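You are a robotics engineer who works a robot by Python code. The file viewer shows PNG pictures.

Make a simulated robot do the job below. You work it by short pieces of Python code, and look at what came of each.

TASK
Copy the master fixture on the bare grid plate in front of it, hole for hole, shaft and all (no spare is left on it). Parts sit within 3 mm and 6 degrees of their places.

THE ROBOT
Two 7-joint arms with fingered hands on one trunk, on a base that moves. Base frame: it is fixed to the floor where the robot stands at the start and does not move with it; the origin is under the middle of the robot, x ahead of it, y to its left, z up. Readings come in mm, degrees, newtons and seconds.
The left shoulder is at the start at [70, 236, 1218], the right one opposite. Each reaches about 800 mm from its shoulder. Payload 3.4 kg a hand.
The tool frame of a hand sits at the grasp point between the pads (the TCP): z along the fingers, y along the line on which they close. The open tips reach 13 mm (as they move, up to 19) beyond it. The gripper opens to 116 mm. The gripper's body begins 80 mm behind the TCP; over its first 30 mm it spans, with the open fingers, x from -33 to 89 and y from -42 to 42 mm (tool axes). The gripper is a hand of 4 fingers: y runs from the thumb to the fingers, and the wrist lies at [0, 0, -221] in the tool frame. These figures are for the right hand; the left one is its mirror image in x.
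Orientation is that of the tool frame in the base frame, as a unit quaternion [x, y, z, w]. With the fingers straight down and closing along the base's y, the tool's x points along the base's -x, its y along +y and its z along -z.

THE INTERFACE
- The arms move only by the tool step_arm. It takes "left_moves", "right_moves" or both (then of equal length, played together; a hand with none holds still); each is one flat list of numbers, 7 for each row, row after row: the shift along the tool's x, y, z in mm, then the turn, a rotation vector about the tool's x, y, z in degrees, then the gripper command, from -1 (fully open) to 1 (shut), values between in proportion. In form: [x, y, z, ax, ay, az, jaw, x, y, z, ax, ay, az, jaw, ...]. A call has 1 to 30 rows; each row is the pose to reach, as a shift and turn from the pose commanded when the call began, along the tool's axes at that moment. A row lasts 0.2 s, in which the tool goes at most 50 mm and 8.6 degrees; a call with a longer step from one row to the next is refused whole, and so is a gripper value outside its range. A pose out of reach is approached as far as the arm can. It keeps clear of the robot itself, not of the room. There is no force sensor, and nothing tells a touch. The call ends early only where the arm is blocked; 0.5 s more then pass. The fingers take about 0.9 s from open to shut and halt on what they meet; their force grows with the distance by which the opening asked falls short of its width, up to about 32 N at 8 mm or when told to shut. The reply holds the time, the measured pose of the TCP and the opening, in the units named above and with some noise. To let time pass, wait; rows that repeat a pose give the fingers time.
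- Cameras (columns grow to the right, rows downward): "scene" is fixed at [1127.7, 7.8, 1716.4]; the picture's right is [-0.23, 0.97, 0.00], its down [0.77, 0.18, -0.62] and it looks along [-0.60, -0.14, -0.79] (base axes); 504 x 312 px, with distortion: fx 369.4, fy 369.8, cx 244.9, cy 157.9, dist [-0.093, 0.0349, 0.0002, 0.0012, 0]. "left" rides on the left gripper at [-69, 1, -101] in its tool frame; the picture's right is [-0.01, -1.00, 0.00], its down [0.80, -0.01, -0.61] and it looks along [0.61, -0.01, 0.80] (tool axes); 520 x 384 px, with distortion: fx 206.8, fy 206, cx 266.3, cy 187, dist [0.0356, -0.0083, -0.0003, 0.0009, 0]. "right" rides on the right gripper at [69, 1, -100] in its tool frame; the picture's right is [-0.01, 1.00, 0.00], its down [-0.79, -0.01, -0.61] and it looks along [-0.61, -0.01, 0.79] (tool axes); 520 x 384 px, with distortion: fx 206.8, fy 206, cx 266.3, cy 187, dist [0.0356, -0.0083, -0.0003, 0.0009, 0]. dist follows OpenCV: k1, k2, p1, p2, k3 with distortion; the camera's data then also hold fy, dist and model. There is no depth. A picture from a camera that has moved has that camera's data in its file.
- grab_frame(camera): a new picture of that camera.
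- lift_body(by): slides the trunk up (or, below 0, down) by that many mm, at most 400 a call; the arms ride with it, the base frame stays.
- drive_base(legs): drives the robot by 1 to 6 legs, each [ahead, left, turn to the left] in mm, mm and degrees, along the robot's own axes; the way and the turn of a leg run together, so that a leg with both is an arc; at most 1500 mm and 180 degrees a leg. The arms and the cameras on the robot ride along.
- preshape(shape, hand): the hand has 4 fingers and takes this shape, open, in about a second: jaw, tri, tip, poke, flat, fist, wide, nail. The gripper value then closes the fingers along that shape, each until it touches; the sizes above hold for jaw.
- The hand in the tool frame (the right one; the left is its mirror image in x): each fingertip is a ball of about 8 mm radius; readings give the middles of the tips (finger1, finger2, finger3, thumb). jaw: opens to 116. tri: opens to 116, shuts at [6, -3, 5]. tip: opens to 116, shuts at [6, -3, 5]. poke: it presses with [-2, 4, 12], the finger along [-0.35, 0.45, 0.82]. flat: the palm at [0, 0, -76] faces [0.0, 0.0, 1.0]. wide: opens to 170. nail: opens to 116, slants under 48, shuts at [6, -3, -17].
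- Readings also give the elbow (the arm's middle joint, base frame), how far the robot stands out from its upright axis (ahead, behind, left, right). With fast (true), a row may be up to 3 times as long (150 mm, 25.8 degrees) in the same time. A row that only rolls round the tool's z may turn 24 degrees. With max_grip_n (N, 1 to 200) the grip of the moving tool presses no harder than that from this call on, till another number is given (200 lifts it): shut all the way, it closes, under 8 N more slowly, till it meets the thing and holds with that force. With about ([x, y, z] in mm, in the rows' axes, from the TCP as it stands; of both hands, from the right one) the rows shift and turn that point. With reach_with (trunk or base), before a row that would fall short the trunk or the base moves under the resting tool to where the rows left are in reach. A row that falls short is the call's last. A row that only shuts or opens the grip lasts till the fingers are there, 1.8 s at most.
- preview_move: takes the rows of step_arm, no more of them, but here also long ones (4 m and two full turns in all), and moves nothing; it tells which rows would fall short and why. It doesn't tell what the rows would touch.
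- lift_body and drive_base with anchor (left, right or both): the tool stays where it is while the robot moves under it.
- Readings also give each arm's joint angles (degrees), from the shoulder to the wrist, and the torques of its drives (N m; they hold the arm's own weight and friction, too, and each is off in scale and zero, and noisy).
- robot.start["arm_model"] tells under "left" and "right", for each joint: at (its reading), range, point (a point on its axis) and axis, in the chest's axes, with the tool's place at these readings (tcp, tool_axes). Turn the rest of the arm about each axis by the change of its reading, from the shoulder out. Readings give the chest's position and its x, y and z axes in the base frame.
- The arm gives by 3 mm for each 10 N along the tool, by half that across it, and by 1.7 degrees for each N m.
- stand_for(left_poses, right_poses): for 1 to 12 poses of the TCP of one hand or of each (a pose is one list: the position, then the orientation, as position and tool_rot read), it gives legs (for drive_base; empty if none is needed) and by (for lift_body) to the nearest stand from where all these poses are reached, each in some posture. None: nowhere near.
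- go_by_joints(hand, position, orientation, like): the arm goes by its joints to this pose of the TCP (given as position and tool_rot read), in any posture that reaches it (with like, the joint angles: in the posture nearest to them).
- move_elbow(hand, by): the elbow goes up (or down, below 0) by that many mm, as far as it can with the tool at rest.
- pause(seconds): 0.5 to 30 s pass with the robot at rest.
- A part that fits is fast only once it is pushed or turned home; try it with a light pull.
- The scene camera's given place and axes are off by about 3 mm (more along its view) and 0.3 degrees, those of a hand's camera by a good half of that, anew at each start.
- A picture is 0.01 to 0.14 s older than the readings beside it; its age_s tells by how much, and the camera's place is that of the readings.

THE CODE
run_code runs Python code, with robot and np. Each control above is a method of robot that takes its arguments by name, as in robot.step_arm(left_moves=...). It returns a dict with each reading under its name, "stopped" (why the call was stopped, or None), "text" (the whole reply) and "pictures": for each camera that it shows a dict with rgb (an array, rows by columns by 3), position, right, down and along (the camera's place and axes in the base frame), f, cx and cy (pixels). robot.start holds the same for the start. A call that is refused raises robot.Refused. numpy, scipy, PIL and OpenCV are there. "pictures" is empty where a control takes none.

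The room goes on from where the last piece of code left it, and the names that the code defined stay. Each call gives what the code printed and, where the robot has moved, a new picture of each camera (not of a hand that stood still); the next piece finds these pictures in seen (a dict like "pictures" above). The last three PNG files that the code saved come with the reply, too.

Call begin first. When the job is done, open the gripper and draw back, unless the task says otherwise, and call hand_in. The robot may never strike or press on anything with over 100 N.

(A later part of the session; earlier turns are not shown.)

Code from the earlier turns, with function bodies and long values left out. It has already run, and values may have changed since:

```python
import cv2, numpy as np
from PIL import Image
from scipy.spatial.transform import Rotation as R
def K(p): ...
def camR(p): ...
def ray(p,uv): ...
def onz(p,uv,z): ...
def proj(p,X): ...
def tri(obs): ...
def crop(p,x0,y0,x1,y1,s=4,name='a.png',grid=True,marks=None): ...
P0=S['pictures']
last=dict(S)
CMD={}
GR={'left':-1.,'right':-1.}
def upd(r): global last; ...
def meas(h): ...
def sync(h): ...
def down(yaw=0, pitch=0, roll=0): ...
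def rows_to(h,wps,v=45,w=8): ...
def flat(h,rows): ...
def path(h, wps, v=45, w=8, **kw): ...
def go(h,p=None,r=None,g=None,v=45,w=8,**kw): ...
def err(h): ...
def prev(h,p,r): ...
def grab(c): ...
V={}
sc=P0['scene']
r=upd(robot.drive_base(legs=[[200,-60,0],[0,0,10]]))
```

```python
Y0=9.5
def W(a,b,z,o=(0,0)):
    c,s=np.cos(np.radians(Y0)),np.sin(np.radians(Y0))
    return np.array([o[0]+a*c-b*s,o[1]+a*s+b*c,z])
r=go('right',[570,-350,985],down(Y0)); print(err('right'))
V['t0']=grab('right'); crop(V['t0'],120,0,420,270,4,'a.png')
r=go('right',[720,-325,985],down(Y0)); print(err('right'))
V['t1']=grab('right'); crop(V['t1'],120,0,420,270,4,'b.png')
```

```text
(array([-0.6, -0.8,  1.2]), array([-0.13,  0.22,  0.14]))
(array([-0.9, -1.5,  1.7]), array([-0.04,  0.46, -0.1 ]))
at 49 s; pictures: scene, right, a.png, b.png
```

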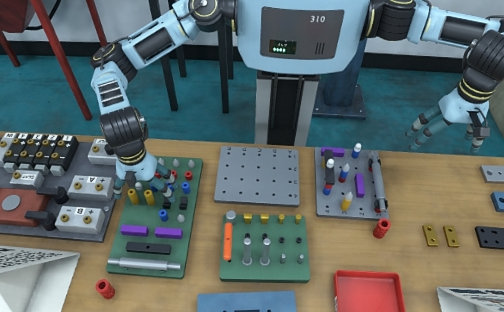

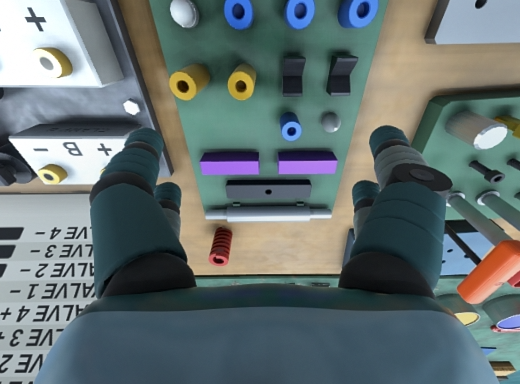

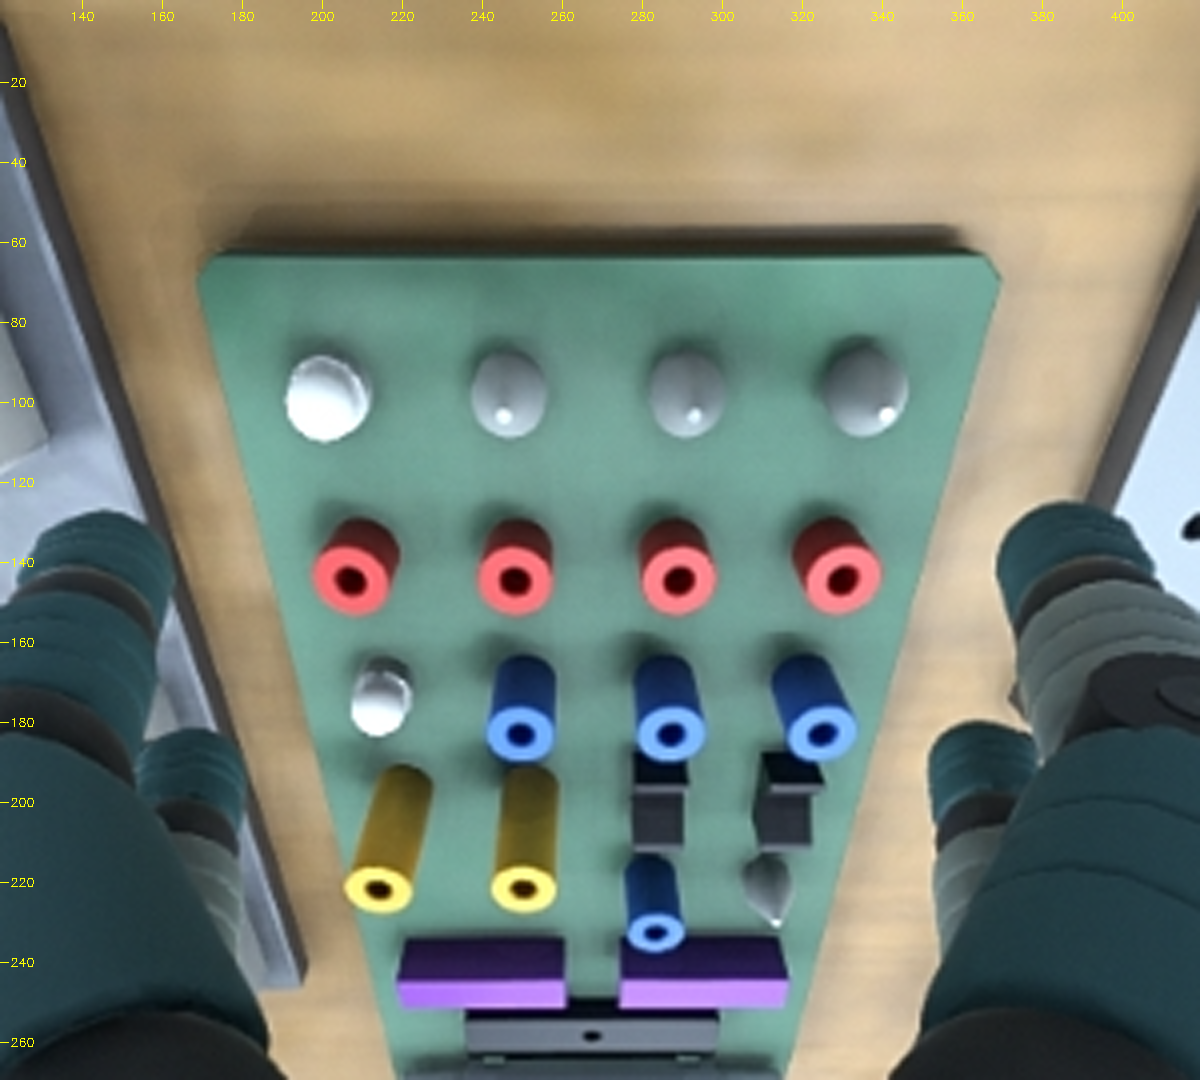

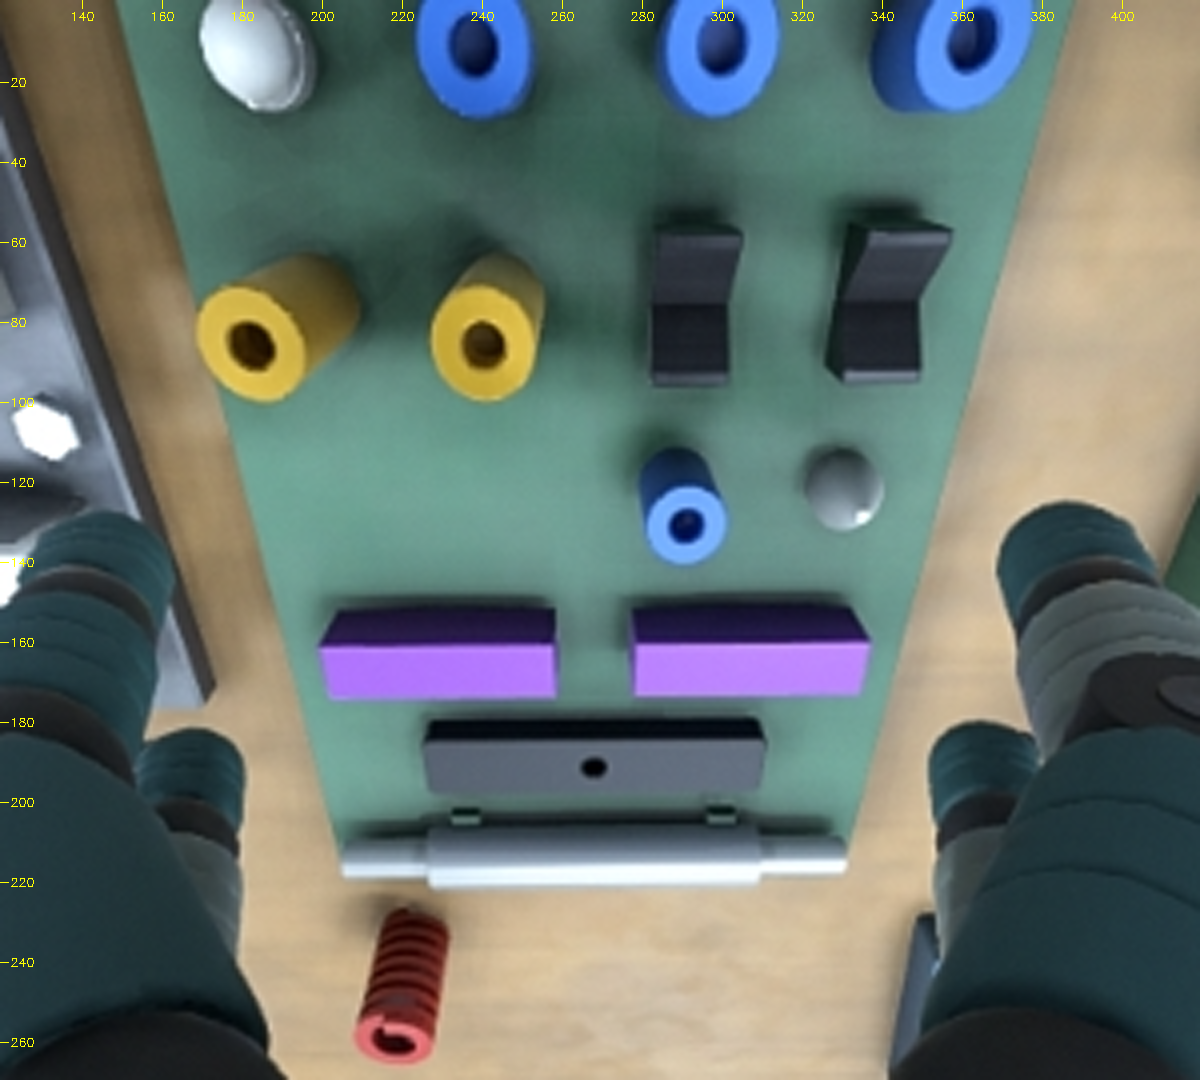

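```python
def fwd(yaw): return np.array([np.cos(np.radians(yaw)),np.sin(np.radians(yaw)),0])
PC=np.array([527,-95,0.])
CAL=[]
def shot(h='right'):
    upd(robot.pause(seconds=0.5)); p=grab(h); p['tcp']=meas(h); p['cmd']=CMD[h]; p['q']=last[h+'_joint angles']; return p
go('right',[600,-200,1010],down(Y0))
for yaw,z,back,pit in [(10,990,0,0),(10,960,-15,0),(55,990,0,0),(100,990,0,0),(100,980,-30,-20),(145,990,0,0),(190,990,0,0),(190,980,-30,-20)]:
    p=PC+fwd(yaw)*back; p[2]=z
    r=go('right',p,down(yaw,pit)); CAL.append(shot()); print(yaw,err('right'),last['right_joint angles'])
ims=[c['rgb'] for c in CAL]
Image.fromarray(np.vstack([np.hstack(ims[0:3]),np.hstack(ims[3:6]),np.hstack(ims[6:8]+[ims[0]*0])])).save('a.png')
```

```text
10 (array([-1.3,  0.1,  1. ]), array([-0.01,  0.11, -0.13])) [137.6, 23.9, -133.6, 133.0, -64.9, 50.1, 172.6]
10 (array([-1.1, -1.3,  1.3]), array([-0.12,  0.1 , -0.02])) [142.6, 12.3, -141.6, 135.3, -60.9, 35.6, 172.8]
55 (array([ 1. , -0.1,  1.5]), array([-0.05,  0.1 ,  0.03])) [138.5, 23.2, -134.3, 132.8, -63.8, 49.2, 126.8]
100 (array([-0.9, -1.1,  2.1]), array([ 0.07,  0.09, -0.02])) [132.7, 28.1, -129.5, 133.1, -69.6, 55.1, 85.3]
100 (array([-1.4, -2.3,  0.5]), array([ 0.2 , -0.01, -0.04])) [125.5, 60.5, -133.6, 140.7, -80.9, 50.8, 69.4]
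145 (array([-1. , -2. ,  0.9]), array([-0.03, -0.11,  0.09])) [121.3, 34.7, -119.7, 133.1, -77.7, 65.6, 43.9]
190 (array([-0.6, -1.7,  0.4]), array([-0.13,  0.22, -0.13])) [118.3, 35.9, -117.2, 132.8, -78.9, 68.0, -0.7]
190 (array([-0.5, -0.9,  1.1]), array([0.24, 0.25, 0.09])) [107.6, 32.3, -114.8, 109.7, -60.9, 77.9, -23.0]
at 68 s; pictures: scene, right, a.png
```

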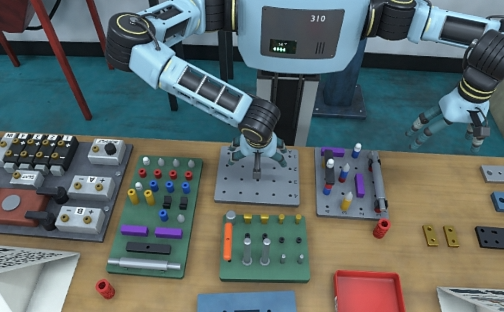

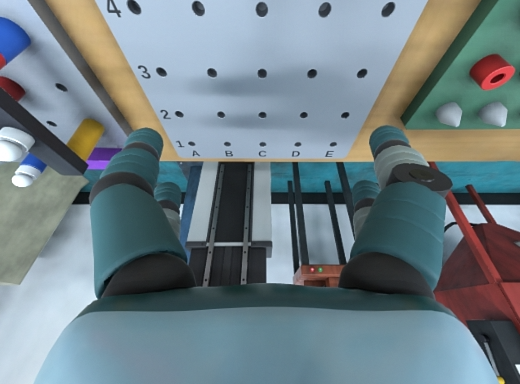

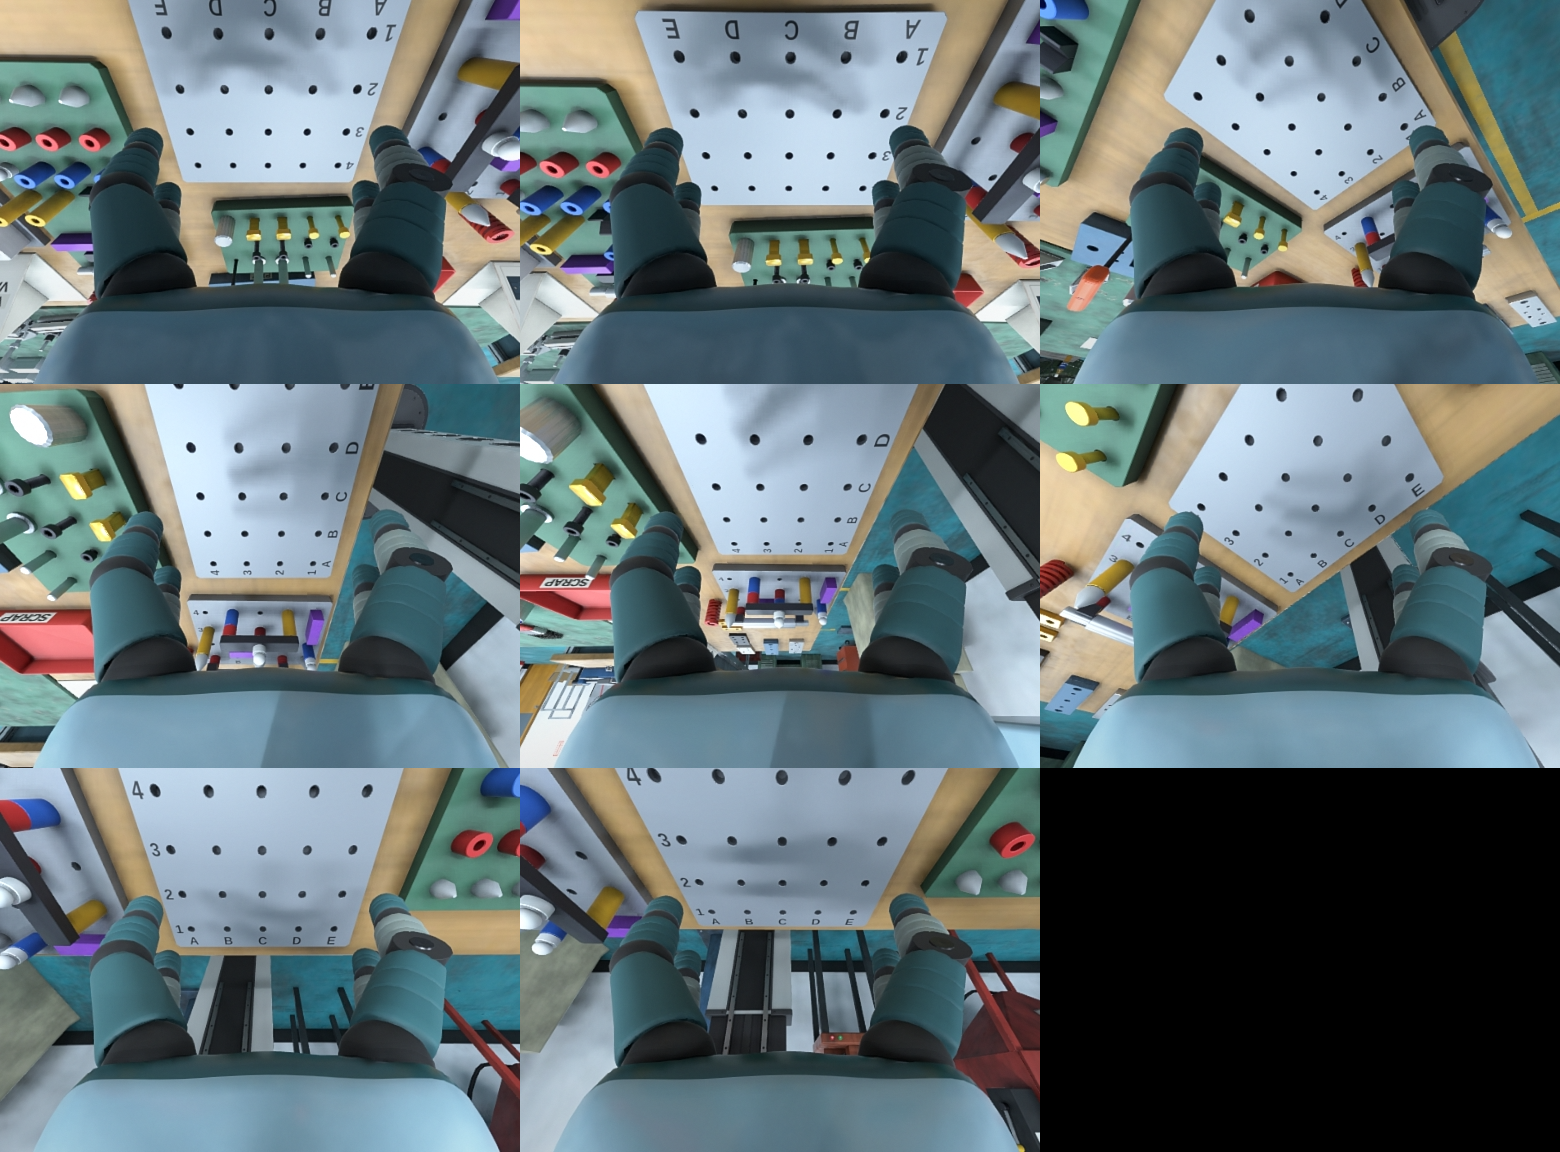

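```python
from scipy.optimize import least_squares
PL=dict(o=np.array([445.7,-16.7,863.8]),yaw=9.4,pitch=45.)
def hole(n,pl=None):
    pl=pl or PL
    i='ABCDE'.index(n[0]); j=int(n[1])-1
    a=np.radians(pl['yaw']); ex=np.array([np.cos(a),np.sin(a),0]); ey=np.array([np.sin(a),-np.cos(a),0])
    return pl['o']+pl['pitch']*(j*ex+i*ey)
HN=[a+b for a in 'ABCDE' for b in '1234']
def blob(p,X,rad=4.2,tol=4):
    # dark round hole near the projection of X; returns centre pixel or None
    g=cv2.cvtColor(p['rgb'],cv2.COLOR_RGB2GRAY).astype(np.float32)
    s=5; n=int((rad+tol+2)*s); a=np.arange(-n,n+1)/s
    G=np.stack(np.meshgrid(a,a),-1).reshape(-1,2)
    if (X-p['position'])@p['along']<20: return None
    uv=proj(p,np.c_[G+X[:2],np.full(len(G),X[2])]).astype(np.float32)
    c=proj(p,X)
    if c[0]<8 or c[1]<9 or c[0]>g.shape[1]-9 or c[1]>g.shape[0]-9: return None
    w=cv2.remap(g,uv[:,0].reshape(2*n+1,-1),uv[:,1].reshape(2*n+1,-1),cv2.INTER_CUBIC,borderMode=cv2.BORDER_REPLICATE)
    bg=np.percentile(w,65); lo=np.percentile(w,4)
    if bg-lo<35: return None
    m=(w<bg-0.42*(bg-lo)).astype(np.uint8)
    cs,_=cv2.findContours(m,cv2.RETR_EXTERNAL,cv2.CHAIN_APPROX_NONE)
    best=None
    for ct in cs:
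        A=cv2.contourArea(ct)/s/s
        if not 0.55<A/(np.pi*rad*rad)<1.7: continue
        (cx,cy),(d1,d2),_=cv2.fitEllipse(ct)
        if d2/d1>1.35 or abs(np.pi*d1*d2/4/s/s/A-1)>0.08: continue
        off=(np.array([cx,cy])-n)/s
        if np.linalg.norm(off)<tol+1: best=(proj(p,X+np.r_[off,0]),np.sqrt(d1*d2)/s)
    return best
OBS=[]
for k,p in enumerate(CAL):
    o={}
    for n in HN:
        b=blob(p,hole(n))
        if b: o[n]=b
    OBS.append(o); print(k,len(o),np.mean([b[1] for b in o.values()]).round(2),np.mean([onz(p,b[0],863.8)-hole(n) for n,b in o.items()],0).round(1))
def corr(p,x):
    q=dict(p); Rc=camR(p); q['position']=p['position']+Rc@x[:3]
    U,_,Vt=np.linalg.svd(Rc); Rn=U@Vt@R.from_rotvec(np.radians(x[3:6])).as_matrix()
    q['right'],q['down'],q['along']=Rn.T
    if len(x)>6: q['f']=p['f']*(1+x[6]); q['fy']=p['fy']*(1+x[6])
    return q
def res(x,ret=False):
    pl=dict(o=x[:3],yaw=x[3],pitch=x[4]); out=[]
    for p,o in zip(CAL,OBS):
        q=corr(p,x[5:]); out.append((proj(q,[hole(n,pl) for n in o])-np.array([b[0] for b in o.values()])))
    return out if ret else np.concatenate(out).ravel()
f=least_squares(res,np.r_[PL['o'],9.4,45,np.zeros(6)],loss='soft_l1')
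print(f.x.round(2))
for e in res(f.x,True): print(e.mean(0).round(2),e.std(0).round(2))
```

```text
0 20 8.24 [1.3 2.4 0. ]
1 20 8.2 [2.3 0.9 0. ]
2 19 8.23 [2.5 2.3 0. ]
3 16 8.19 [3.2 1.6 0. ]
numpy/_core/fromnumeric.py:3860: RuntimeWarning: Mean of empty slice.
  return _methods._mean(a, axis=axis, dtype=dtype,
numpy/_core/_methods.py:144: RuntimeWarning: invalid value encountered in scalar divide
  ret = ret.dtype.type(ret / rcount)
4 0 nan nan
5 16 8.17 [2.4 3.3 0. ]
6 8 8.34 [3.3 3.2 0. ]
7 14 8.08 [1.9 3.7 0. ]
Traceback (most recent call last):
  File "code12", line 51, in <module>
    f=least_squares(res,np.r_[PL['o'],9.4,45,np.zeros(6)],loss='soft_l1')
  File "code12", line 49, in res
    q=corr(p,x[5:]); out.append((proj(q,[hole(n,pl) for n in o])-np.array([b[0] for b in o.values()])))
                                 ~~~~^^^^^^^^^^^^^^^^^^^^^^^^^^^
  File "code2", line 19, in proj
    uv=uv.reshape(-1,2)
       ^^^^^^^^^^
AttributeError: 'NoneType' object has no attribute 'reshape'
at 68 s; pictures: none, as the robot has not moved
```

```python
PL['o']=PL['o']+[2.4,2.5,0]
OBS=[]
for k,p in enumerate(CAL):
    o={}
    for n in HN:
        b=blob(p,hole(n),tol=5)
        if b: o[n]=b
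    OBS.append(o); print(k,len(o),np.mean([b[1] for b in o.values()]).round(2),np.mean([onz(p,b[0],863.8)-hole(n) for n,b in o.items()],0).round(1))
f=least_squares(res,np.r_[PL['o'],9.4,45,np.zeros(6)],loss='soft_l1')
print(f.x.round(2))
for e in res(f.x,True): print(e.mean(0).round(2),e.std(0).round(2))
def pnp(p,o,pl=None,fix=None):
    # correction of the camera pose (base-frame shift, base-frame rotation) from the holes
    X=np.array([hole(n,pl) for n in o]); U=np.array([b[0] for b in o.values()])
    def mk(x):
        q=dict(p); q['position']=p['position']+x[:3]; Rn=R.from_rotvec(np.radians(x[3:])).as_matrix()@camR(p)
        q['right'],q['down'],q['along']=Rn.T; return q
    ff=least_squares(lambda x:np.r_[(proj(mk(x),X)-U).ravel()/0.15,x[:3]/2.,x[3:]/0.3],np.zeros(6),loss='soft_l1')
    return mk(ff.x),ff.x,np.std(proj(mk(ff.x),X)-U)
pl=dict(o=f.x[:3],yaw=f.x[3],pitch=f.x[4])
for p,o in zip(CAL,OBS):
    q,x,s=pnp(corr(p,f.x[5:]),o,pl); print(x.round(2),round(s,2), (p['tcp'][0]-p['cmd'][0]).round(1))
```

```text
0 20 8.29 [-1.1 -0.1  0. ]
1 20 8.26 [-0.1 -1.6  0. ]
2 19 8.29 [ 0.1 -0.2  0. ]
3 16 8.24 [ 0.8 -0.9  0. ]
4 16 8.11 [2.  1.1 0. ]
5 17 8.24 [-0.   0.9  0. ]
6 20 8.28 [1.3 1.  0. ]
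7 15 8.11 [0.  1.5 0. ]
[ 4.4894e+02 -1.3590e+01  8.6678e+02  9.1100e+00  4.4840e+01  2.1500e+00
  5.4000e-01 -3.5000e+00 -5.4000e-01 -3.2000e-01 -8.0000e-02]
[-0.33  0.53] [0.2  0.26]
[ 1.24 -0.21] [0.52 0.36]
[-0.4  -0.28] [0.2  0.13]
[-0.29  0.33] [0.15 0.19]
[ 1.   -0.24] [0.21 0.09]
[-0.47 -1.26] [0.36 0.35]
[-0.32  0.49] [0.21 0.28]
[0.26 0.18] [0.22 0.14]
[ 2.44 -2.11  0.58  0.41  0.45  0.06] 0.07 [-1.3  0.1  1. ]
[ 0.72 -1.03  1.58  0.53  0.41  0.07] 0.08 [-1.1 -1.3  1.3]
[ 2.72 -0.47  0.42 -0.02  0.59  0.08] 0.05 [ 1.  -0.1  1.5]
[ 2.38  1.59  0.9  -0.32  0.5   0.03] 0.06 [-0.9 -1.1  2.1]
[ 1.43  0.83  1.12 -0.4   0.44  0.34] 0.08 [-1.4 -2.3  0.5]
[ 2.23  2.32  0.7  -0.63  0.16  0.09] 0.07 [-1.  -2.   0.9]
[-2.01  2.43  0.4  -0.51 -0.36 -0.  ] 0.07 [-0.6 -1.7  0.4]
[-0.82  1.79  0.02 -0.41 -0.13  0.25] 0.07 [-0.5 -0.9  1.1]
at 68 s; pictures: none, as the robot has not moved
```

```python
np.set_printoptions(suppress=True,linewidth=160)
PL0=dict(o=np.zeros(3),yaw=0.,pitch=45.)
def freepnp(p,o):
    X=np.array([hole(n,PL0) for n in o]); U=np.array([b[0] for b in o.values()])
    ok,rv,tv=cv2.solvePnP(X,U,K(p),np.array(p['dist']),flags=cv2.SOLVEPNP_IPPE)
    rv,tv=cv2.solvePnPRefineLM(X,U,K(p),np.array(p['dist']),rv,tv)
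    Rc=R.from_rotvec(rv.ravel()).inv(); return -Rc.apply(tv.ravel()),Rc   # camera in the plate frame
CP=[freepnp(p,o) for p,o in zip(CAL,OBS)]
p=CAL[0]; t,rt=p['tcp']
c0=rt.inv().apply(p['position']-t); rc0=rt.inv()*R.from_matrix(camR(p)); print(c0,rc0.as_matrix().T)
def he(x,key,ret=False):
    out=[]
    Rp=R.from_euler('z',x[3],degrees=True); ct=c0+x[4:7]; rc=rc0*R.from_rotvec(np.radians(x[7:10]))
    for p,(c,Rc) in zip(CAL,CP):
        Rt=Rp*Rc*rc.inv(); T=x[:3]+Rp.apply(c)-Rt.apply(ct)
        t,rt=p[key]; out.append(np.r_[T-t,np.degrees((Rt*rt.inv()).as_rotvec())])
    out=np.array(out)
    if ret: return out
    return np.r_[(out/[.6,.6,.6,.15,.15,.15]).ravel(),x[4:7]/1.8,x[7:10]/0.2]
for key in('tcp','cmd'):
    f=least_squares(he,np.r_[PL['o'],9.3,np.zeros(6)],args=(key,))
    print(key,f.x.round(2)); print(he(f.x,key,True).round(2))
```

```text
[  68.30512101    1.20887591 -100.96385028] [[-0.00866656  0.99996244  0.00012823]
 [-0.79481006 -0.00681071 -0.60682006]
 [-0.60679639 -0.00536096  0.79483923]]
tcp [447.84 -13.99 863.65   9.08   1.11  -0.86  -0.61  -0.18   0.21   0.3 ]
[[ 0.4  -0.38  0.77 -0.14  0.05  0.02]
 [ 0.48  0.37  0.57  0.03 -0.03 -0.08]
 [-1.35 -0.15 -0.03 -0.04  0.   -0.09]
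 [ 0.27 -0.19 -0.87 -0.    0.09 -0.09]
 [ 0.32 -0.05  0.13 -0.12  0.09  0.17]
 [ 0.12  0.65  0.3  -0.04  0.13  0.07]
 [-0.25  0.23  0.11  0.09 -0.04 -0.05]
 [ 0.01 -0.46 -0.96 -0.08  0.23  0.05]]
cmd [448.3  -13.07 863.82   9.2    1.13  -0.63  -1.85  -0.21   0.27   0.2 ]
[[-0.24  0.46  0.65 -0.14  0.2  -0.1 ]
 [ 0.03 -0.22  0.75 -0.09  0.1  -0.08]
 [ 0.56  0.61  0.35 -0.11  0.14 -0.05]
 [ 0.36 -0.16  0.11  0.04  0.18 -0.1 ]
 [-0.1  -0.74 -0.42  0.04  0.12  0.16]
 [-0.01  0.01  0.08 -0.1   0.    0.17]
 [-0.23 -0.03 -0.61 -0.05  0.14 -0.17]
 [-0.37  0.07 -0.91  0.12  0.44  0.16]]
at 68 s; pictures: none, as the robot has not moved
```

```python
f=least_squares(he,np.r_[PL['o'],9.3,np.zeros(6)],args=('tcp',))
PL=dict(o=f.x[:3].copy(),yaw=f.x[3],pitch=45.); ZP=PL['o'][2]; Y0=9.1
CT=c0+f.x[4:7]; RC=rc0*R.from_rotvec(np.radians(f.x[7:10]))
def setcam(p,t,rt):
    q=dict(p); q['position']=t+rt.apply(CT); q['right'],q['down'],q['along']=(rt*RC).as_matrix().T; q['pose']=(t,rt); return q
def fix(p): return setcam(p,*p['tcp'])
def shotR(): return fix(shot('right'))
go('left',[500,400,1130],down(10))
go('right',[530,-90,1020],down(100))
go('right',[505,-20,985],down(99,-20)); V['m3']=shotR(); print(err('right'))
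go('right',[505,60,1020],down(99,0))
go('right',[490,150,1010],down(99,0)); V['m4']=shotR(); print(err('right'))
go('right',[490,215,990],down(99,0)); V['m5']=shotR(); print(err('right'))
crop(V['m3'],130,60,400,280,4,'a.png');crop(V['m4'],110,0,420,230,4,'b.png');crop(V['m5'],110,0,420,200,4,'c.png')
```

```text
(array([-0.6, -0.2, -0.4]), array([0.01, 0.13, 0.08]))
(array([-0.5, -1.4,  2.1]), array([-0.17,  0.15, -0.24]))
(array([  0.2, -16.9,   4.9]), array([-0.09,  0.07, -0.08]))
at 79 s; pictures: scene, right, left, a.png, b.png, c.png
```

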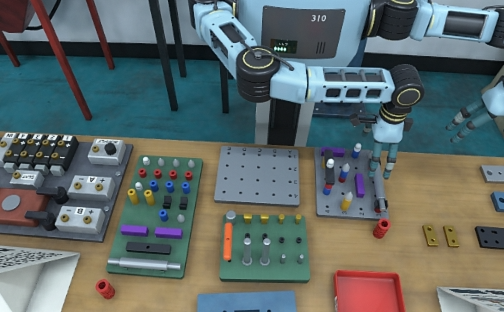

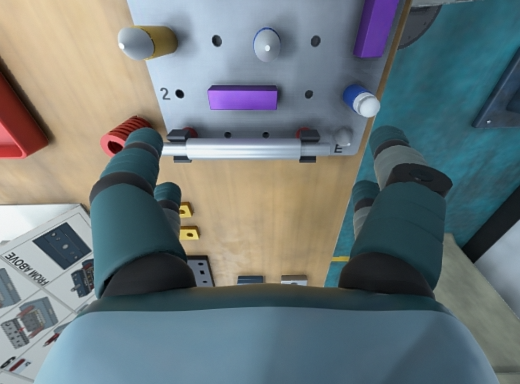

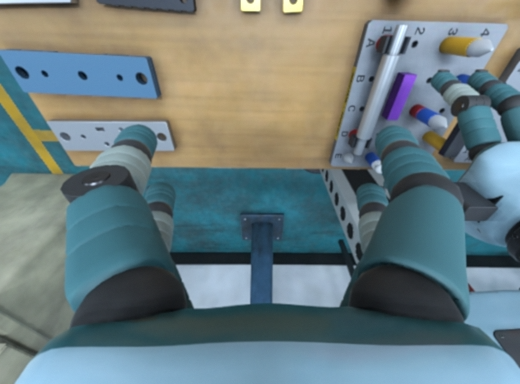

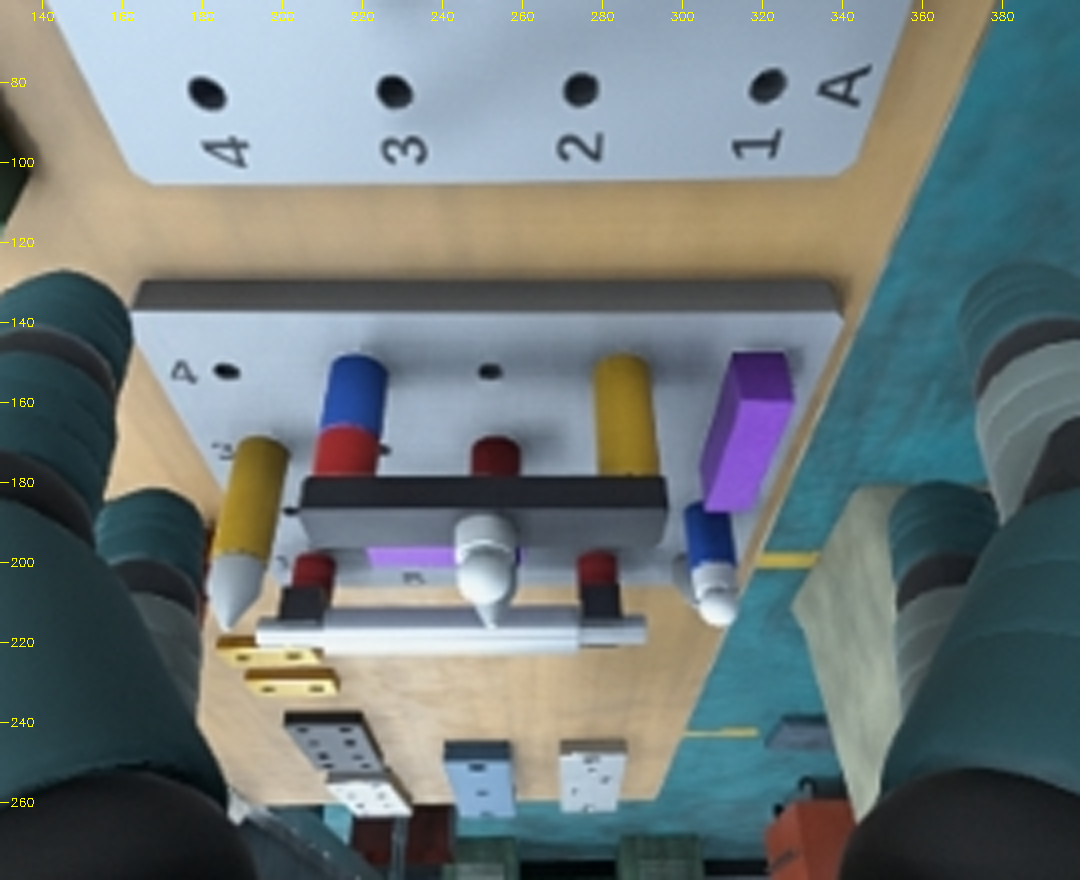

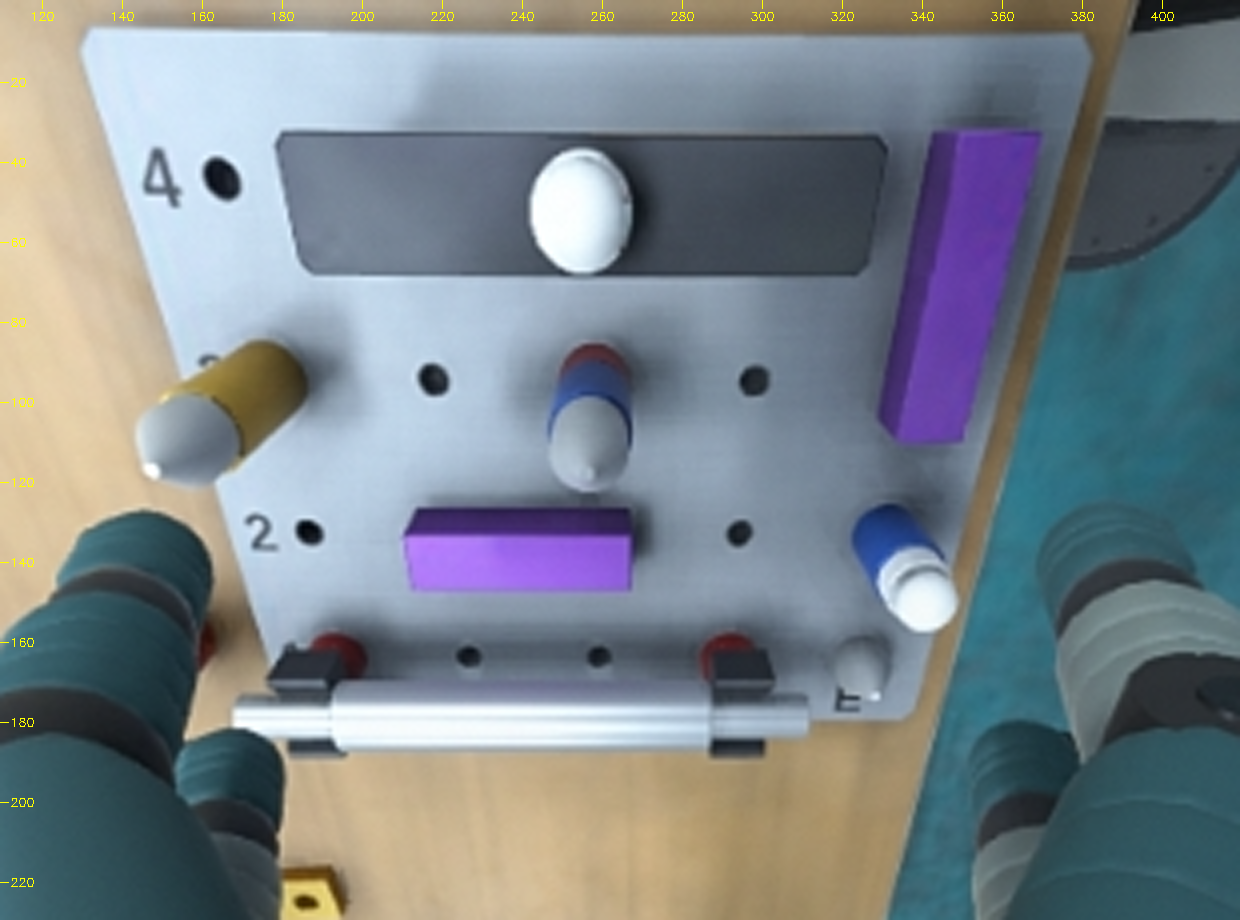

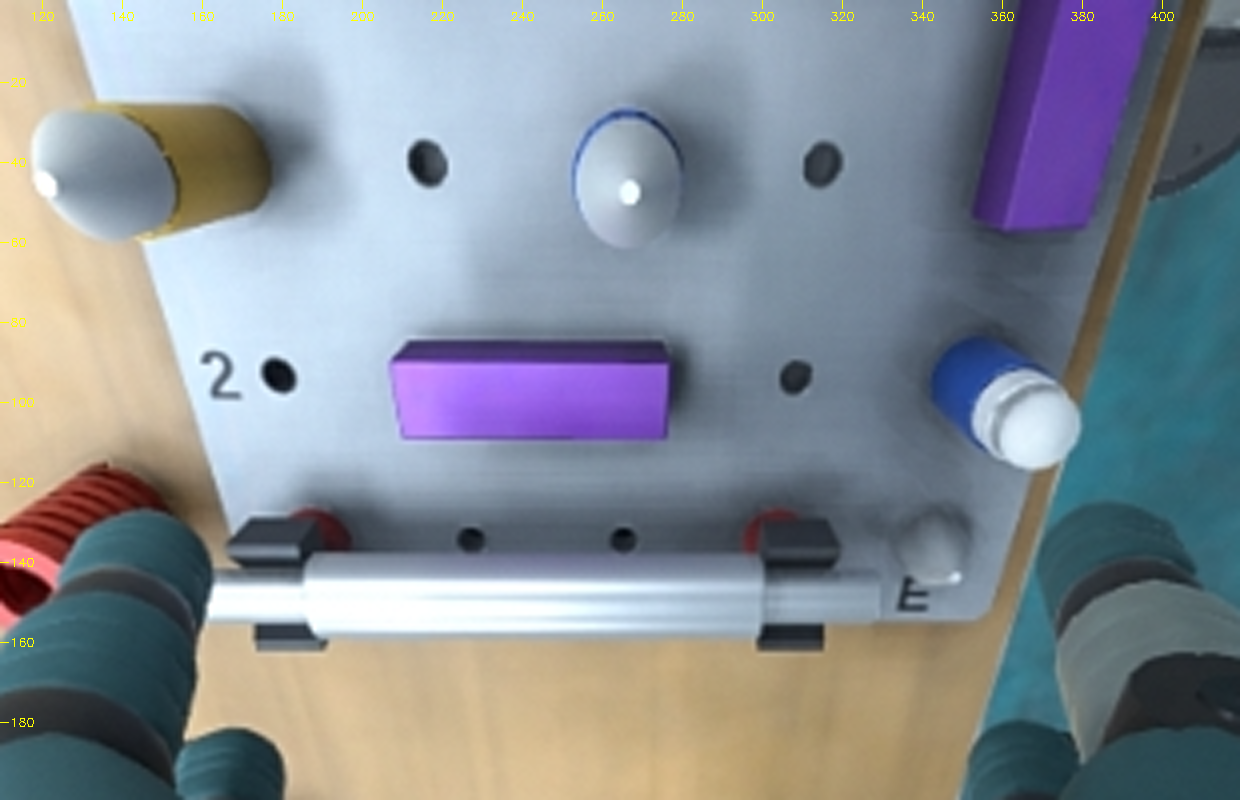

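```python
print(robot.preview_move(right_moves=[0,0,0,0,0,0,-1])['text'])
sync('right')
r=go('right',[500,100,1040],down(99)); print(r['text'][:300]); print(err('right'))
r=go('right',[560,-150,1040],down(99)); print(err('right'))
m4,m5,m3=V['m4'],V['m5'],V['m3']
a=onz(m4,(164.7,44),ZP); b=onz(m4,(297.7,94.5),ZP); c=onz(m4,(217.5,94.3),ZP); d=onz(m4,(186.7,132.3),ZP)
print(a,b,c,d)
ML=dict(o=np.array([562,239,ZP]),yaw=-80.9,pitch=45.)
ML['o']=ML['o']+c-hole('B3',ML); print(ML)
for k in('m3','m4','m5'):
    o={n:blob(V[k],hole(n,ML),tol=5) for n in ['A4','B3','D3','A2','D2','B1','C1','C4']}; o={n:b for n,b in o.items() if b}
    print(k,{n:(onz(V[k],b[0],ZP)-hole(n,ML)).round(1)[:2].tolist() for n,b in o.items()})
    V[k]['mo']=o
```

```text
every row is in reach
right fingertips at the last pose, as now bent (base frame): [[428.0, 169.0, 991.0], [422.0, 207.0, 991.0], [552.0, 227.0, 991.0], [558.0, 190.0, 991.0]]
time: 80.6
left_position: [499.4, 399.8, 1130.4]
left_tool_rot: [-0.086, 0.996, -0.002, -0.002]
left_opening: 116.0
left_shape: jaw
left_fingertips: [[-19.1, 66.4, 4.9], [18.1, 66.0, 4.8], [18.9, -66.4, 4.7], [-19.4, -65.9, 5.3]]
left_joint angles: [94.2, 86.2, -70.2, 112.5, -79.8, 112.0, -61.6]
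lef
(array([ 0.3, -0.4,  0.1]), array([ 0.16,  0.01, -0.08]))
(array([-0.5, -0.4,  0.6]), array([0.24, 0.1 , 0.01]))
[594.34755831 107.70381644 863.654143  ] [454.27812652 133.91074222 863.654143  ] [543.71116816 146.34857597 863.654143  ] [581.9238713  196.91682461 863.654143  ]
{'o': array([573.91056341, 242.3329316 , 863.654143  ]), 'yaw': -80.9, 'pitch': 45.0}
m3 {'A4': [-1.8, -1.1], 'C4': [-1.5, 0.4]}
m4 {'A4': [-1.2, -1.1], 'B3': [-0.5, 0.2], 'D3': [-1.2, 2.0], 'A2': [0.7, -0.5], 'D2': [-0.1, 2.2], 'B1': [1.8, 0.6], 'C1': [1.2, 1.4]}
m5 {'B3': [-1.3, -0.3], 'D3': [-1.3, 1.3], 'A2': [-0.2, -1.1], 'D2': [-0.4, 1.2], 'B1': [0.5, -0.4], 'C1': [0.7, 0.3]}
at 82 s; pictures: scene, right
```

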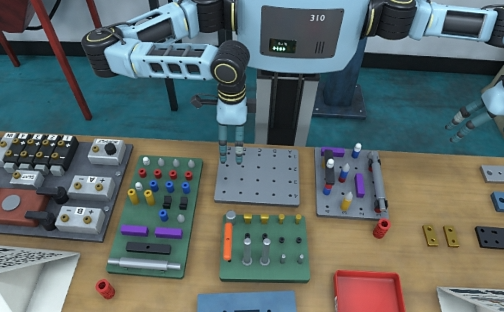

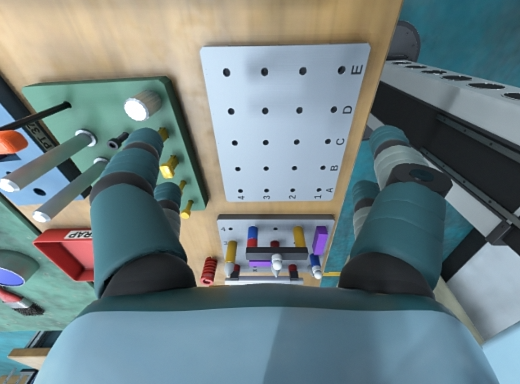

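```python
def fitpl(pl,views):
    def rs(x):
        q=dict(o=np.r_[x[:2],ZP],yaw=x[2],pitch=45.)
        return np.concatenate([(onz(p,b[0],ZP)-hole(n,q))[:2] for p,o in views for n,b in o.items()])
    x=least_squares(rs,np.r_[pl['o'][:2],pl['yaw']]).x; return dict(o=np.r_[x[:2],ZP],yaw=x[2],pitch=45.)
ML=fitpl(ML,[(V[k],V[k]['mo']) for k in('m4','m5')]); print(ML)
def rect(p,o,eu,ev,ur,vr,s=6,name=None,tick=10,marks=None):
    u=np.arange(ur[0],ur[1],1/s); v=np.arange(vr[1],vr[0],-1/s)
    U,Vv=np.meshgrid(u,v); X=np.array(o)+U.reshape(-1,1)*np.array(eu)+Vv.reshape(-1,1)*np.array(ev)
    c=(X-p['position'])@camR(p); n=c[:,:2]/c[:,2:]; r2=(n**2).sum(1); k1,k2,p1,p2,k3=p['dist']
    fr=1+k1*r2+k2*r2**2; x,y=n.T
    uu=(x*fr+2*p1*x*y+p2*(r2+2*x*x))*p['f']+p['cx']; vv=(y*fr+p1*(r2+2*y*y)+2*p2*x*y)*p['fy']+p['cy']
    uu[c[:,2]<1]=-10
    im=cv2.remap(p['rgb'],uu.reshape(U.shape).astype(np.float32),vv.reshape(U.shape).astype(np.float32),cv2.INTER_CUBIC)
    if tick:
        ov=im.copy()
        for a in range(int(np.ceil(ur[0]/tick))*tick,int(ur[1]),tick):
            x=int(round((a-ur[0])*s)); cv2.line(ov,(x,0),(x,im.shape[0]),(0,255,0) if a==0 else (255,255,0),1); cv2.putText(im,str(a),(x+2,12),0,0.4,(255,0,255),1);cv2.putText(ov,str(a),(x+2,12),0,0.4,(255,0,255),1)
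        for a in range(int(np.ceil(vr[0]/tick))*tick,int(vr[1]),tick):
            y=int(round((vr[1]-a)*s)); cv2.line(ov,(0,y),(im.shape[1],y),(0,255,0) if a==0 else (255,255,0),1); cv2.putText(im,str(a),(2,y-2),0,0.4,(255,0,255),1);cv2.putText(ov,str(a),(2,y-2),0,0.4,(255,0,255),1)
        im=cv2.addWeighted(im,0.65,ov,0.35,0)
    if marks is not None:
        for a,b in marks: cv2.drawMarker(im,(int(round((a-ur[0])*s)),int(round((vr[1]-b)*s))),(255,0,0),cv2.MARKER_CROSS,9,1)
    if name: Image.fromarray(im).save(name)
    return im
Z=np.array([0,0,1.])
eL=(hole('B1',ML)-hole('A1',ML))/45; eN=(hole('A2',ML)-hole('A1',ML))/45
q4=pnp(m4,m4['mo'],ML)[0]; q5=pnp(m5,m5['mo'],ML)[0]
rect(m3,hole('B4',ML)+eN*9,eL,Z,(-60,160),(-20,90),5,'a.png')
rect(q5,hole('A1',ML),eL,Z,(-40,200),(-20,70),5,'b.png')
rect(q4,hole('A1',ML),eL,Z,(-40,200),(-20,70),5,'c.png');
```

```text
{'o': array([575.04181957, 241.58440542, 863.654143  ]), 'yaw': np.float64(-82.03099257745461), 'pitch': 45.0}
at 82 s; pictures: a.png, b.png, c.png
```

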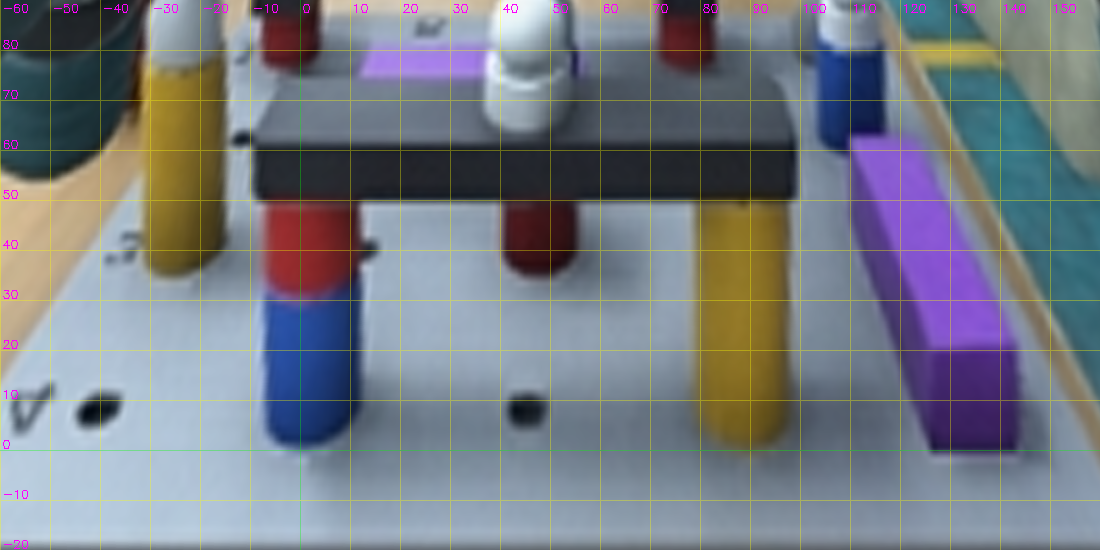

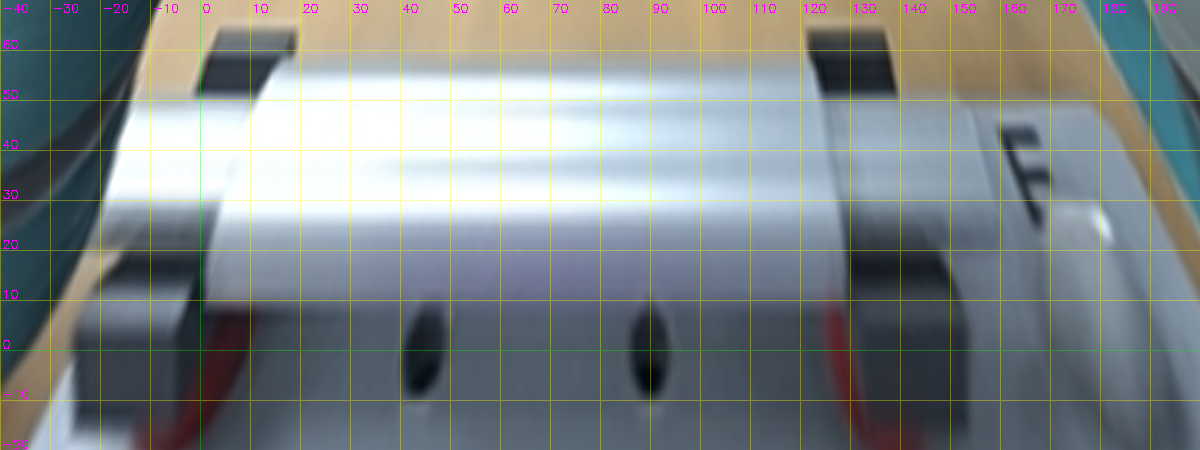

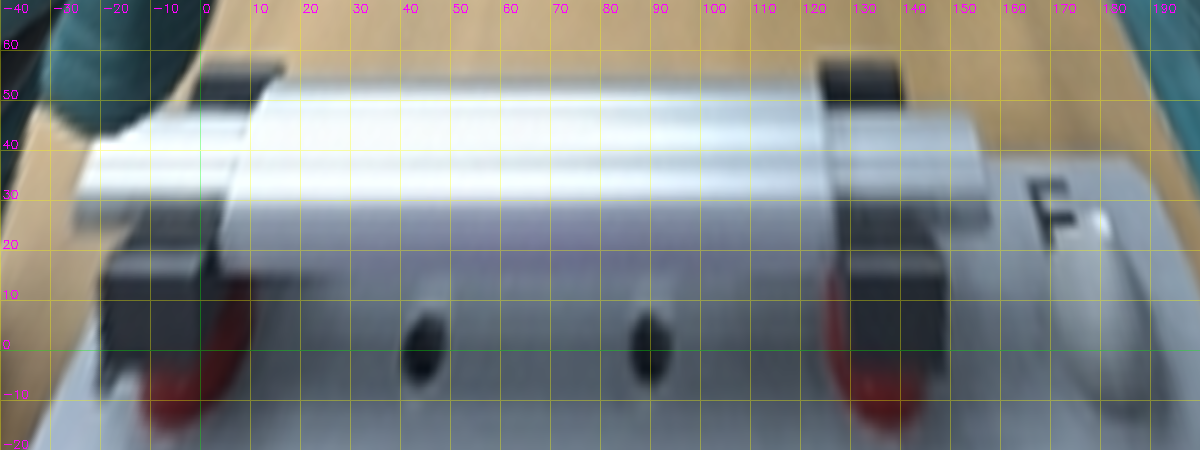

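```python
def look(p,yaw,pit=0,name=None):
    go('right',p,down(yaw,pit)); s=shotR(); e=err('right')
    if np.abs(e[0]).max()>3: print('ERR',name,e)
    if name: V[name]=s
    return s
look([620,-330,1000],99,0,'t2'); look([780,-300,990],99,0,'t3'); look([760,-360,975],99,-20,'t4')
go('right',[700,-330,1010]); look([640,-340,985],189,0,'t5'); go('right',[660,-330,1000],down(99));look([600,-345,970],Y0,0,'t6');look([690,-330,975],Y0,0,'t7');look([800,-310,950],Y0,0,'t8')
ims=[V['t%d'%i]['rgb'][:290] for i in range(2,9)]
Image.fromarray(np.vstack([np.hstack(ims[0:2]),np.hstack(ims[2:4]),np.hstack(ims[4:6])])).save('a.png')
crop(V['t8'],100,0,440,240,4,'b.png');crop(V['t4'],110,40,420,260,4,'c.png');
```

```text
at 104 s; pictures: scene, right, a.png, b.png, c.png
```

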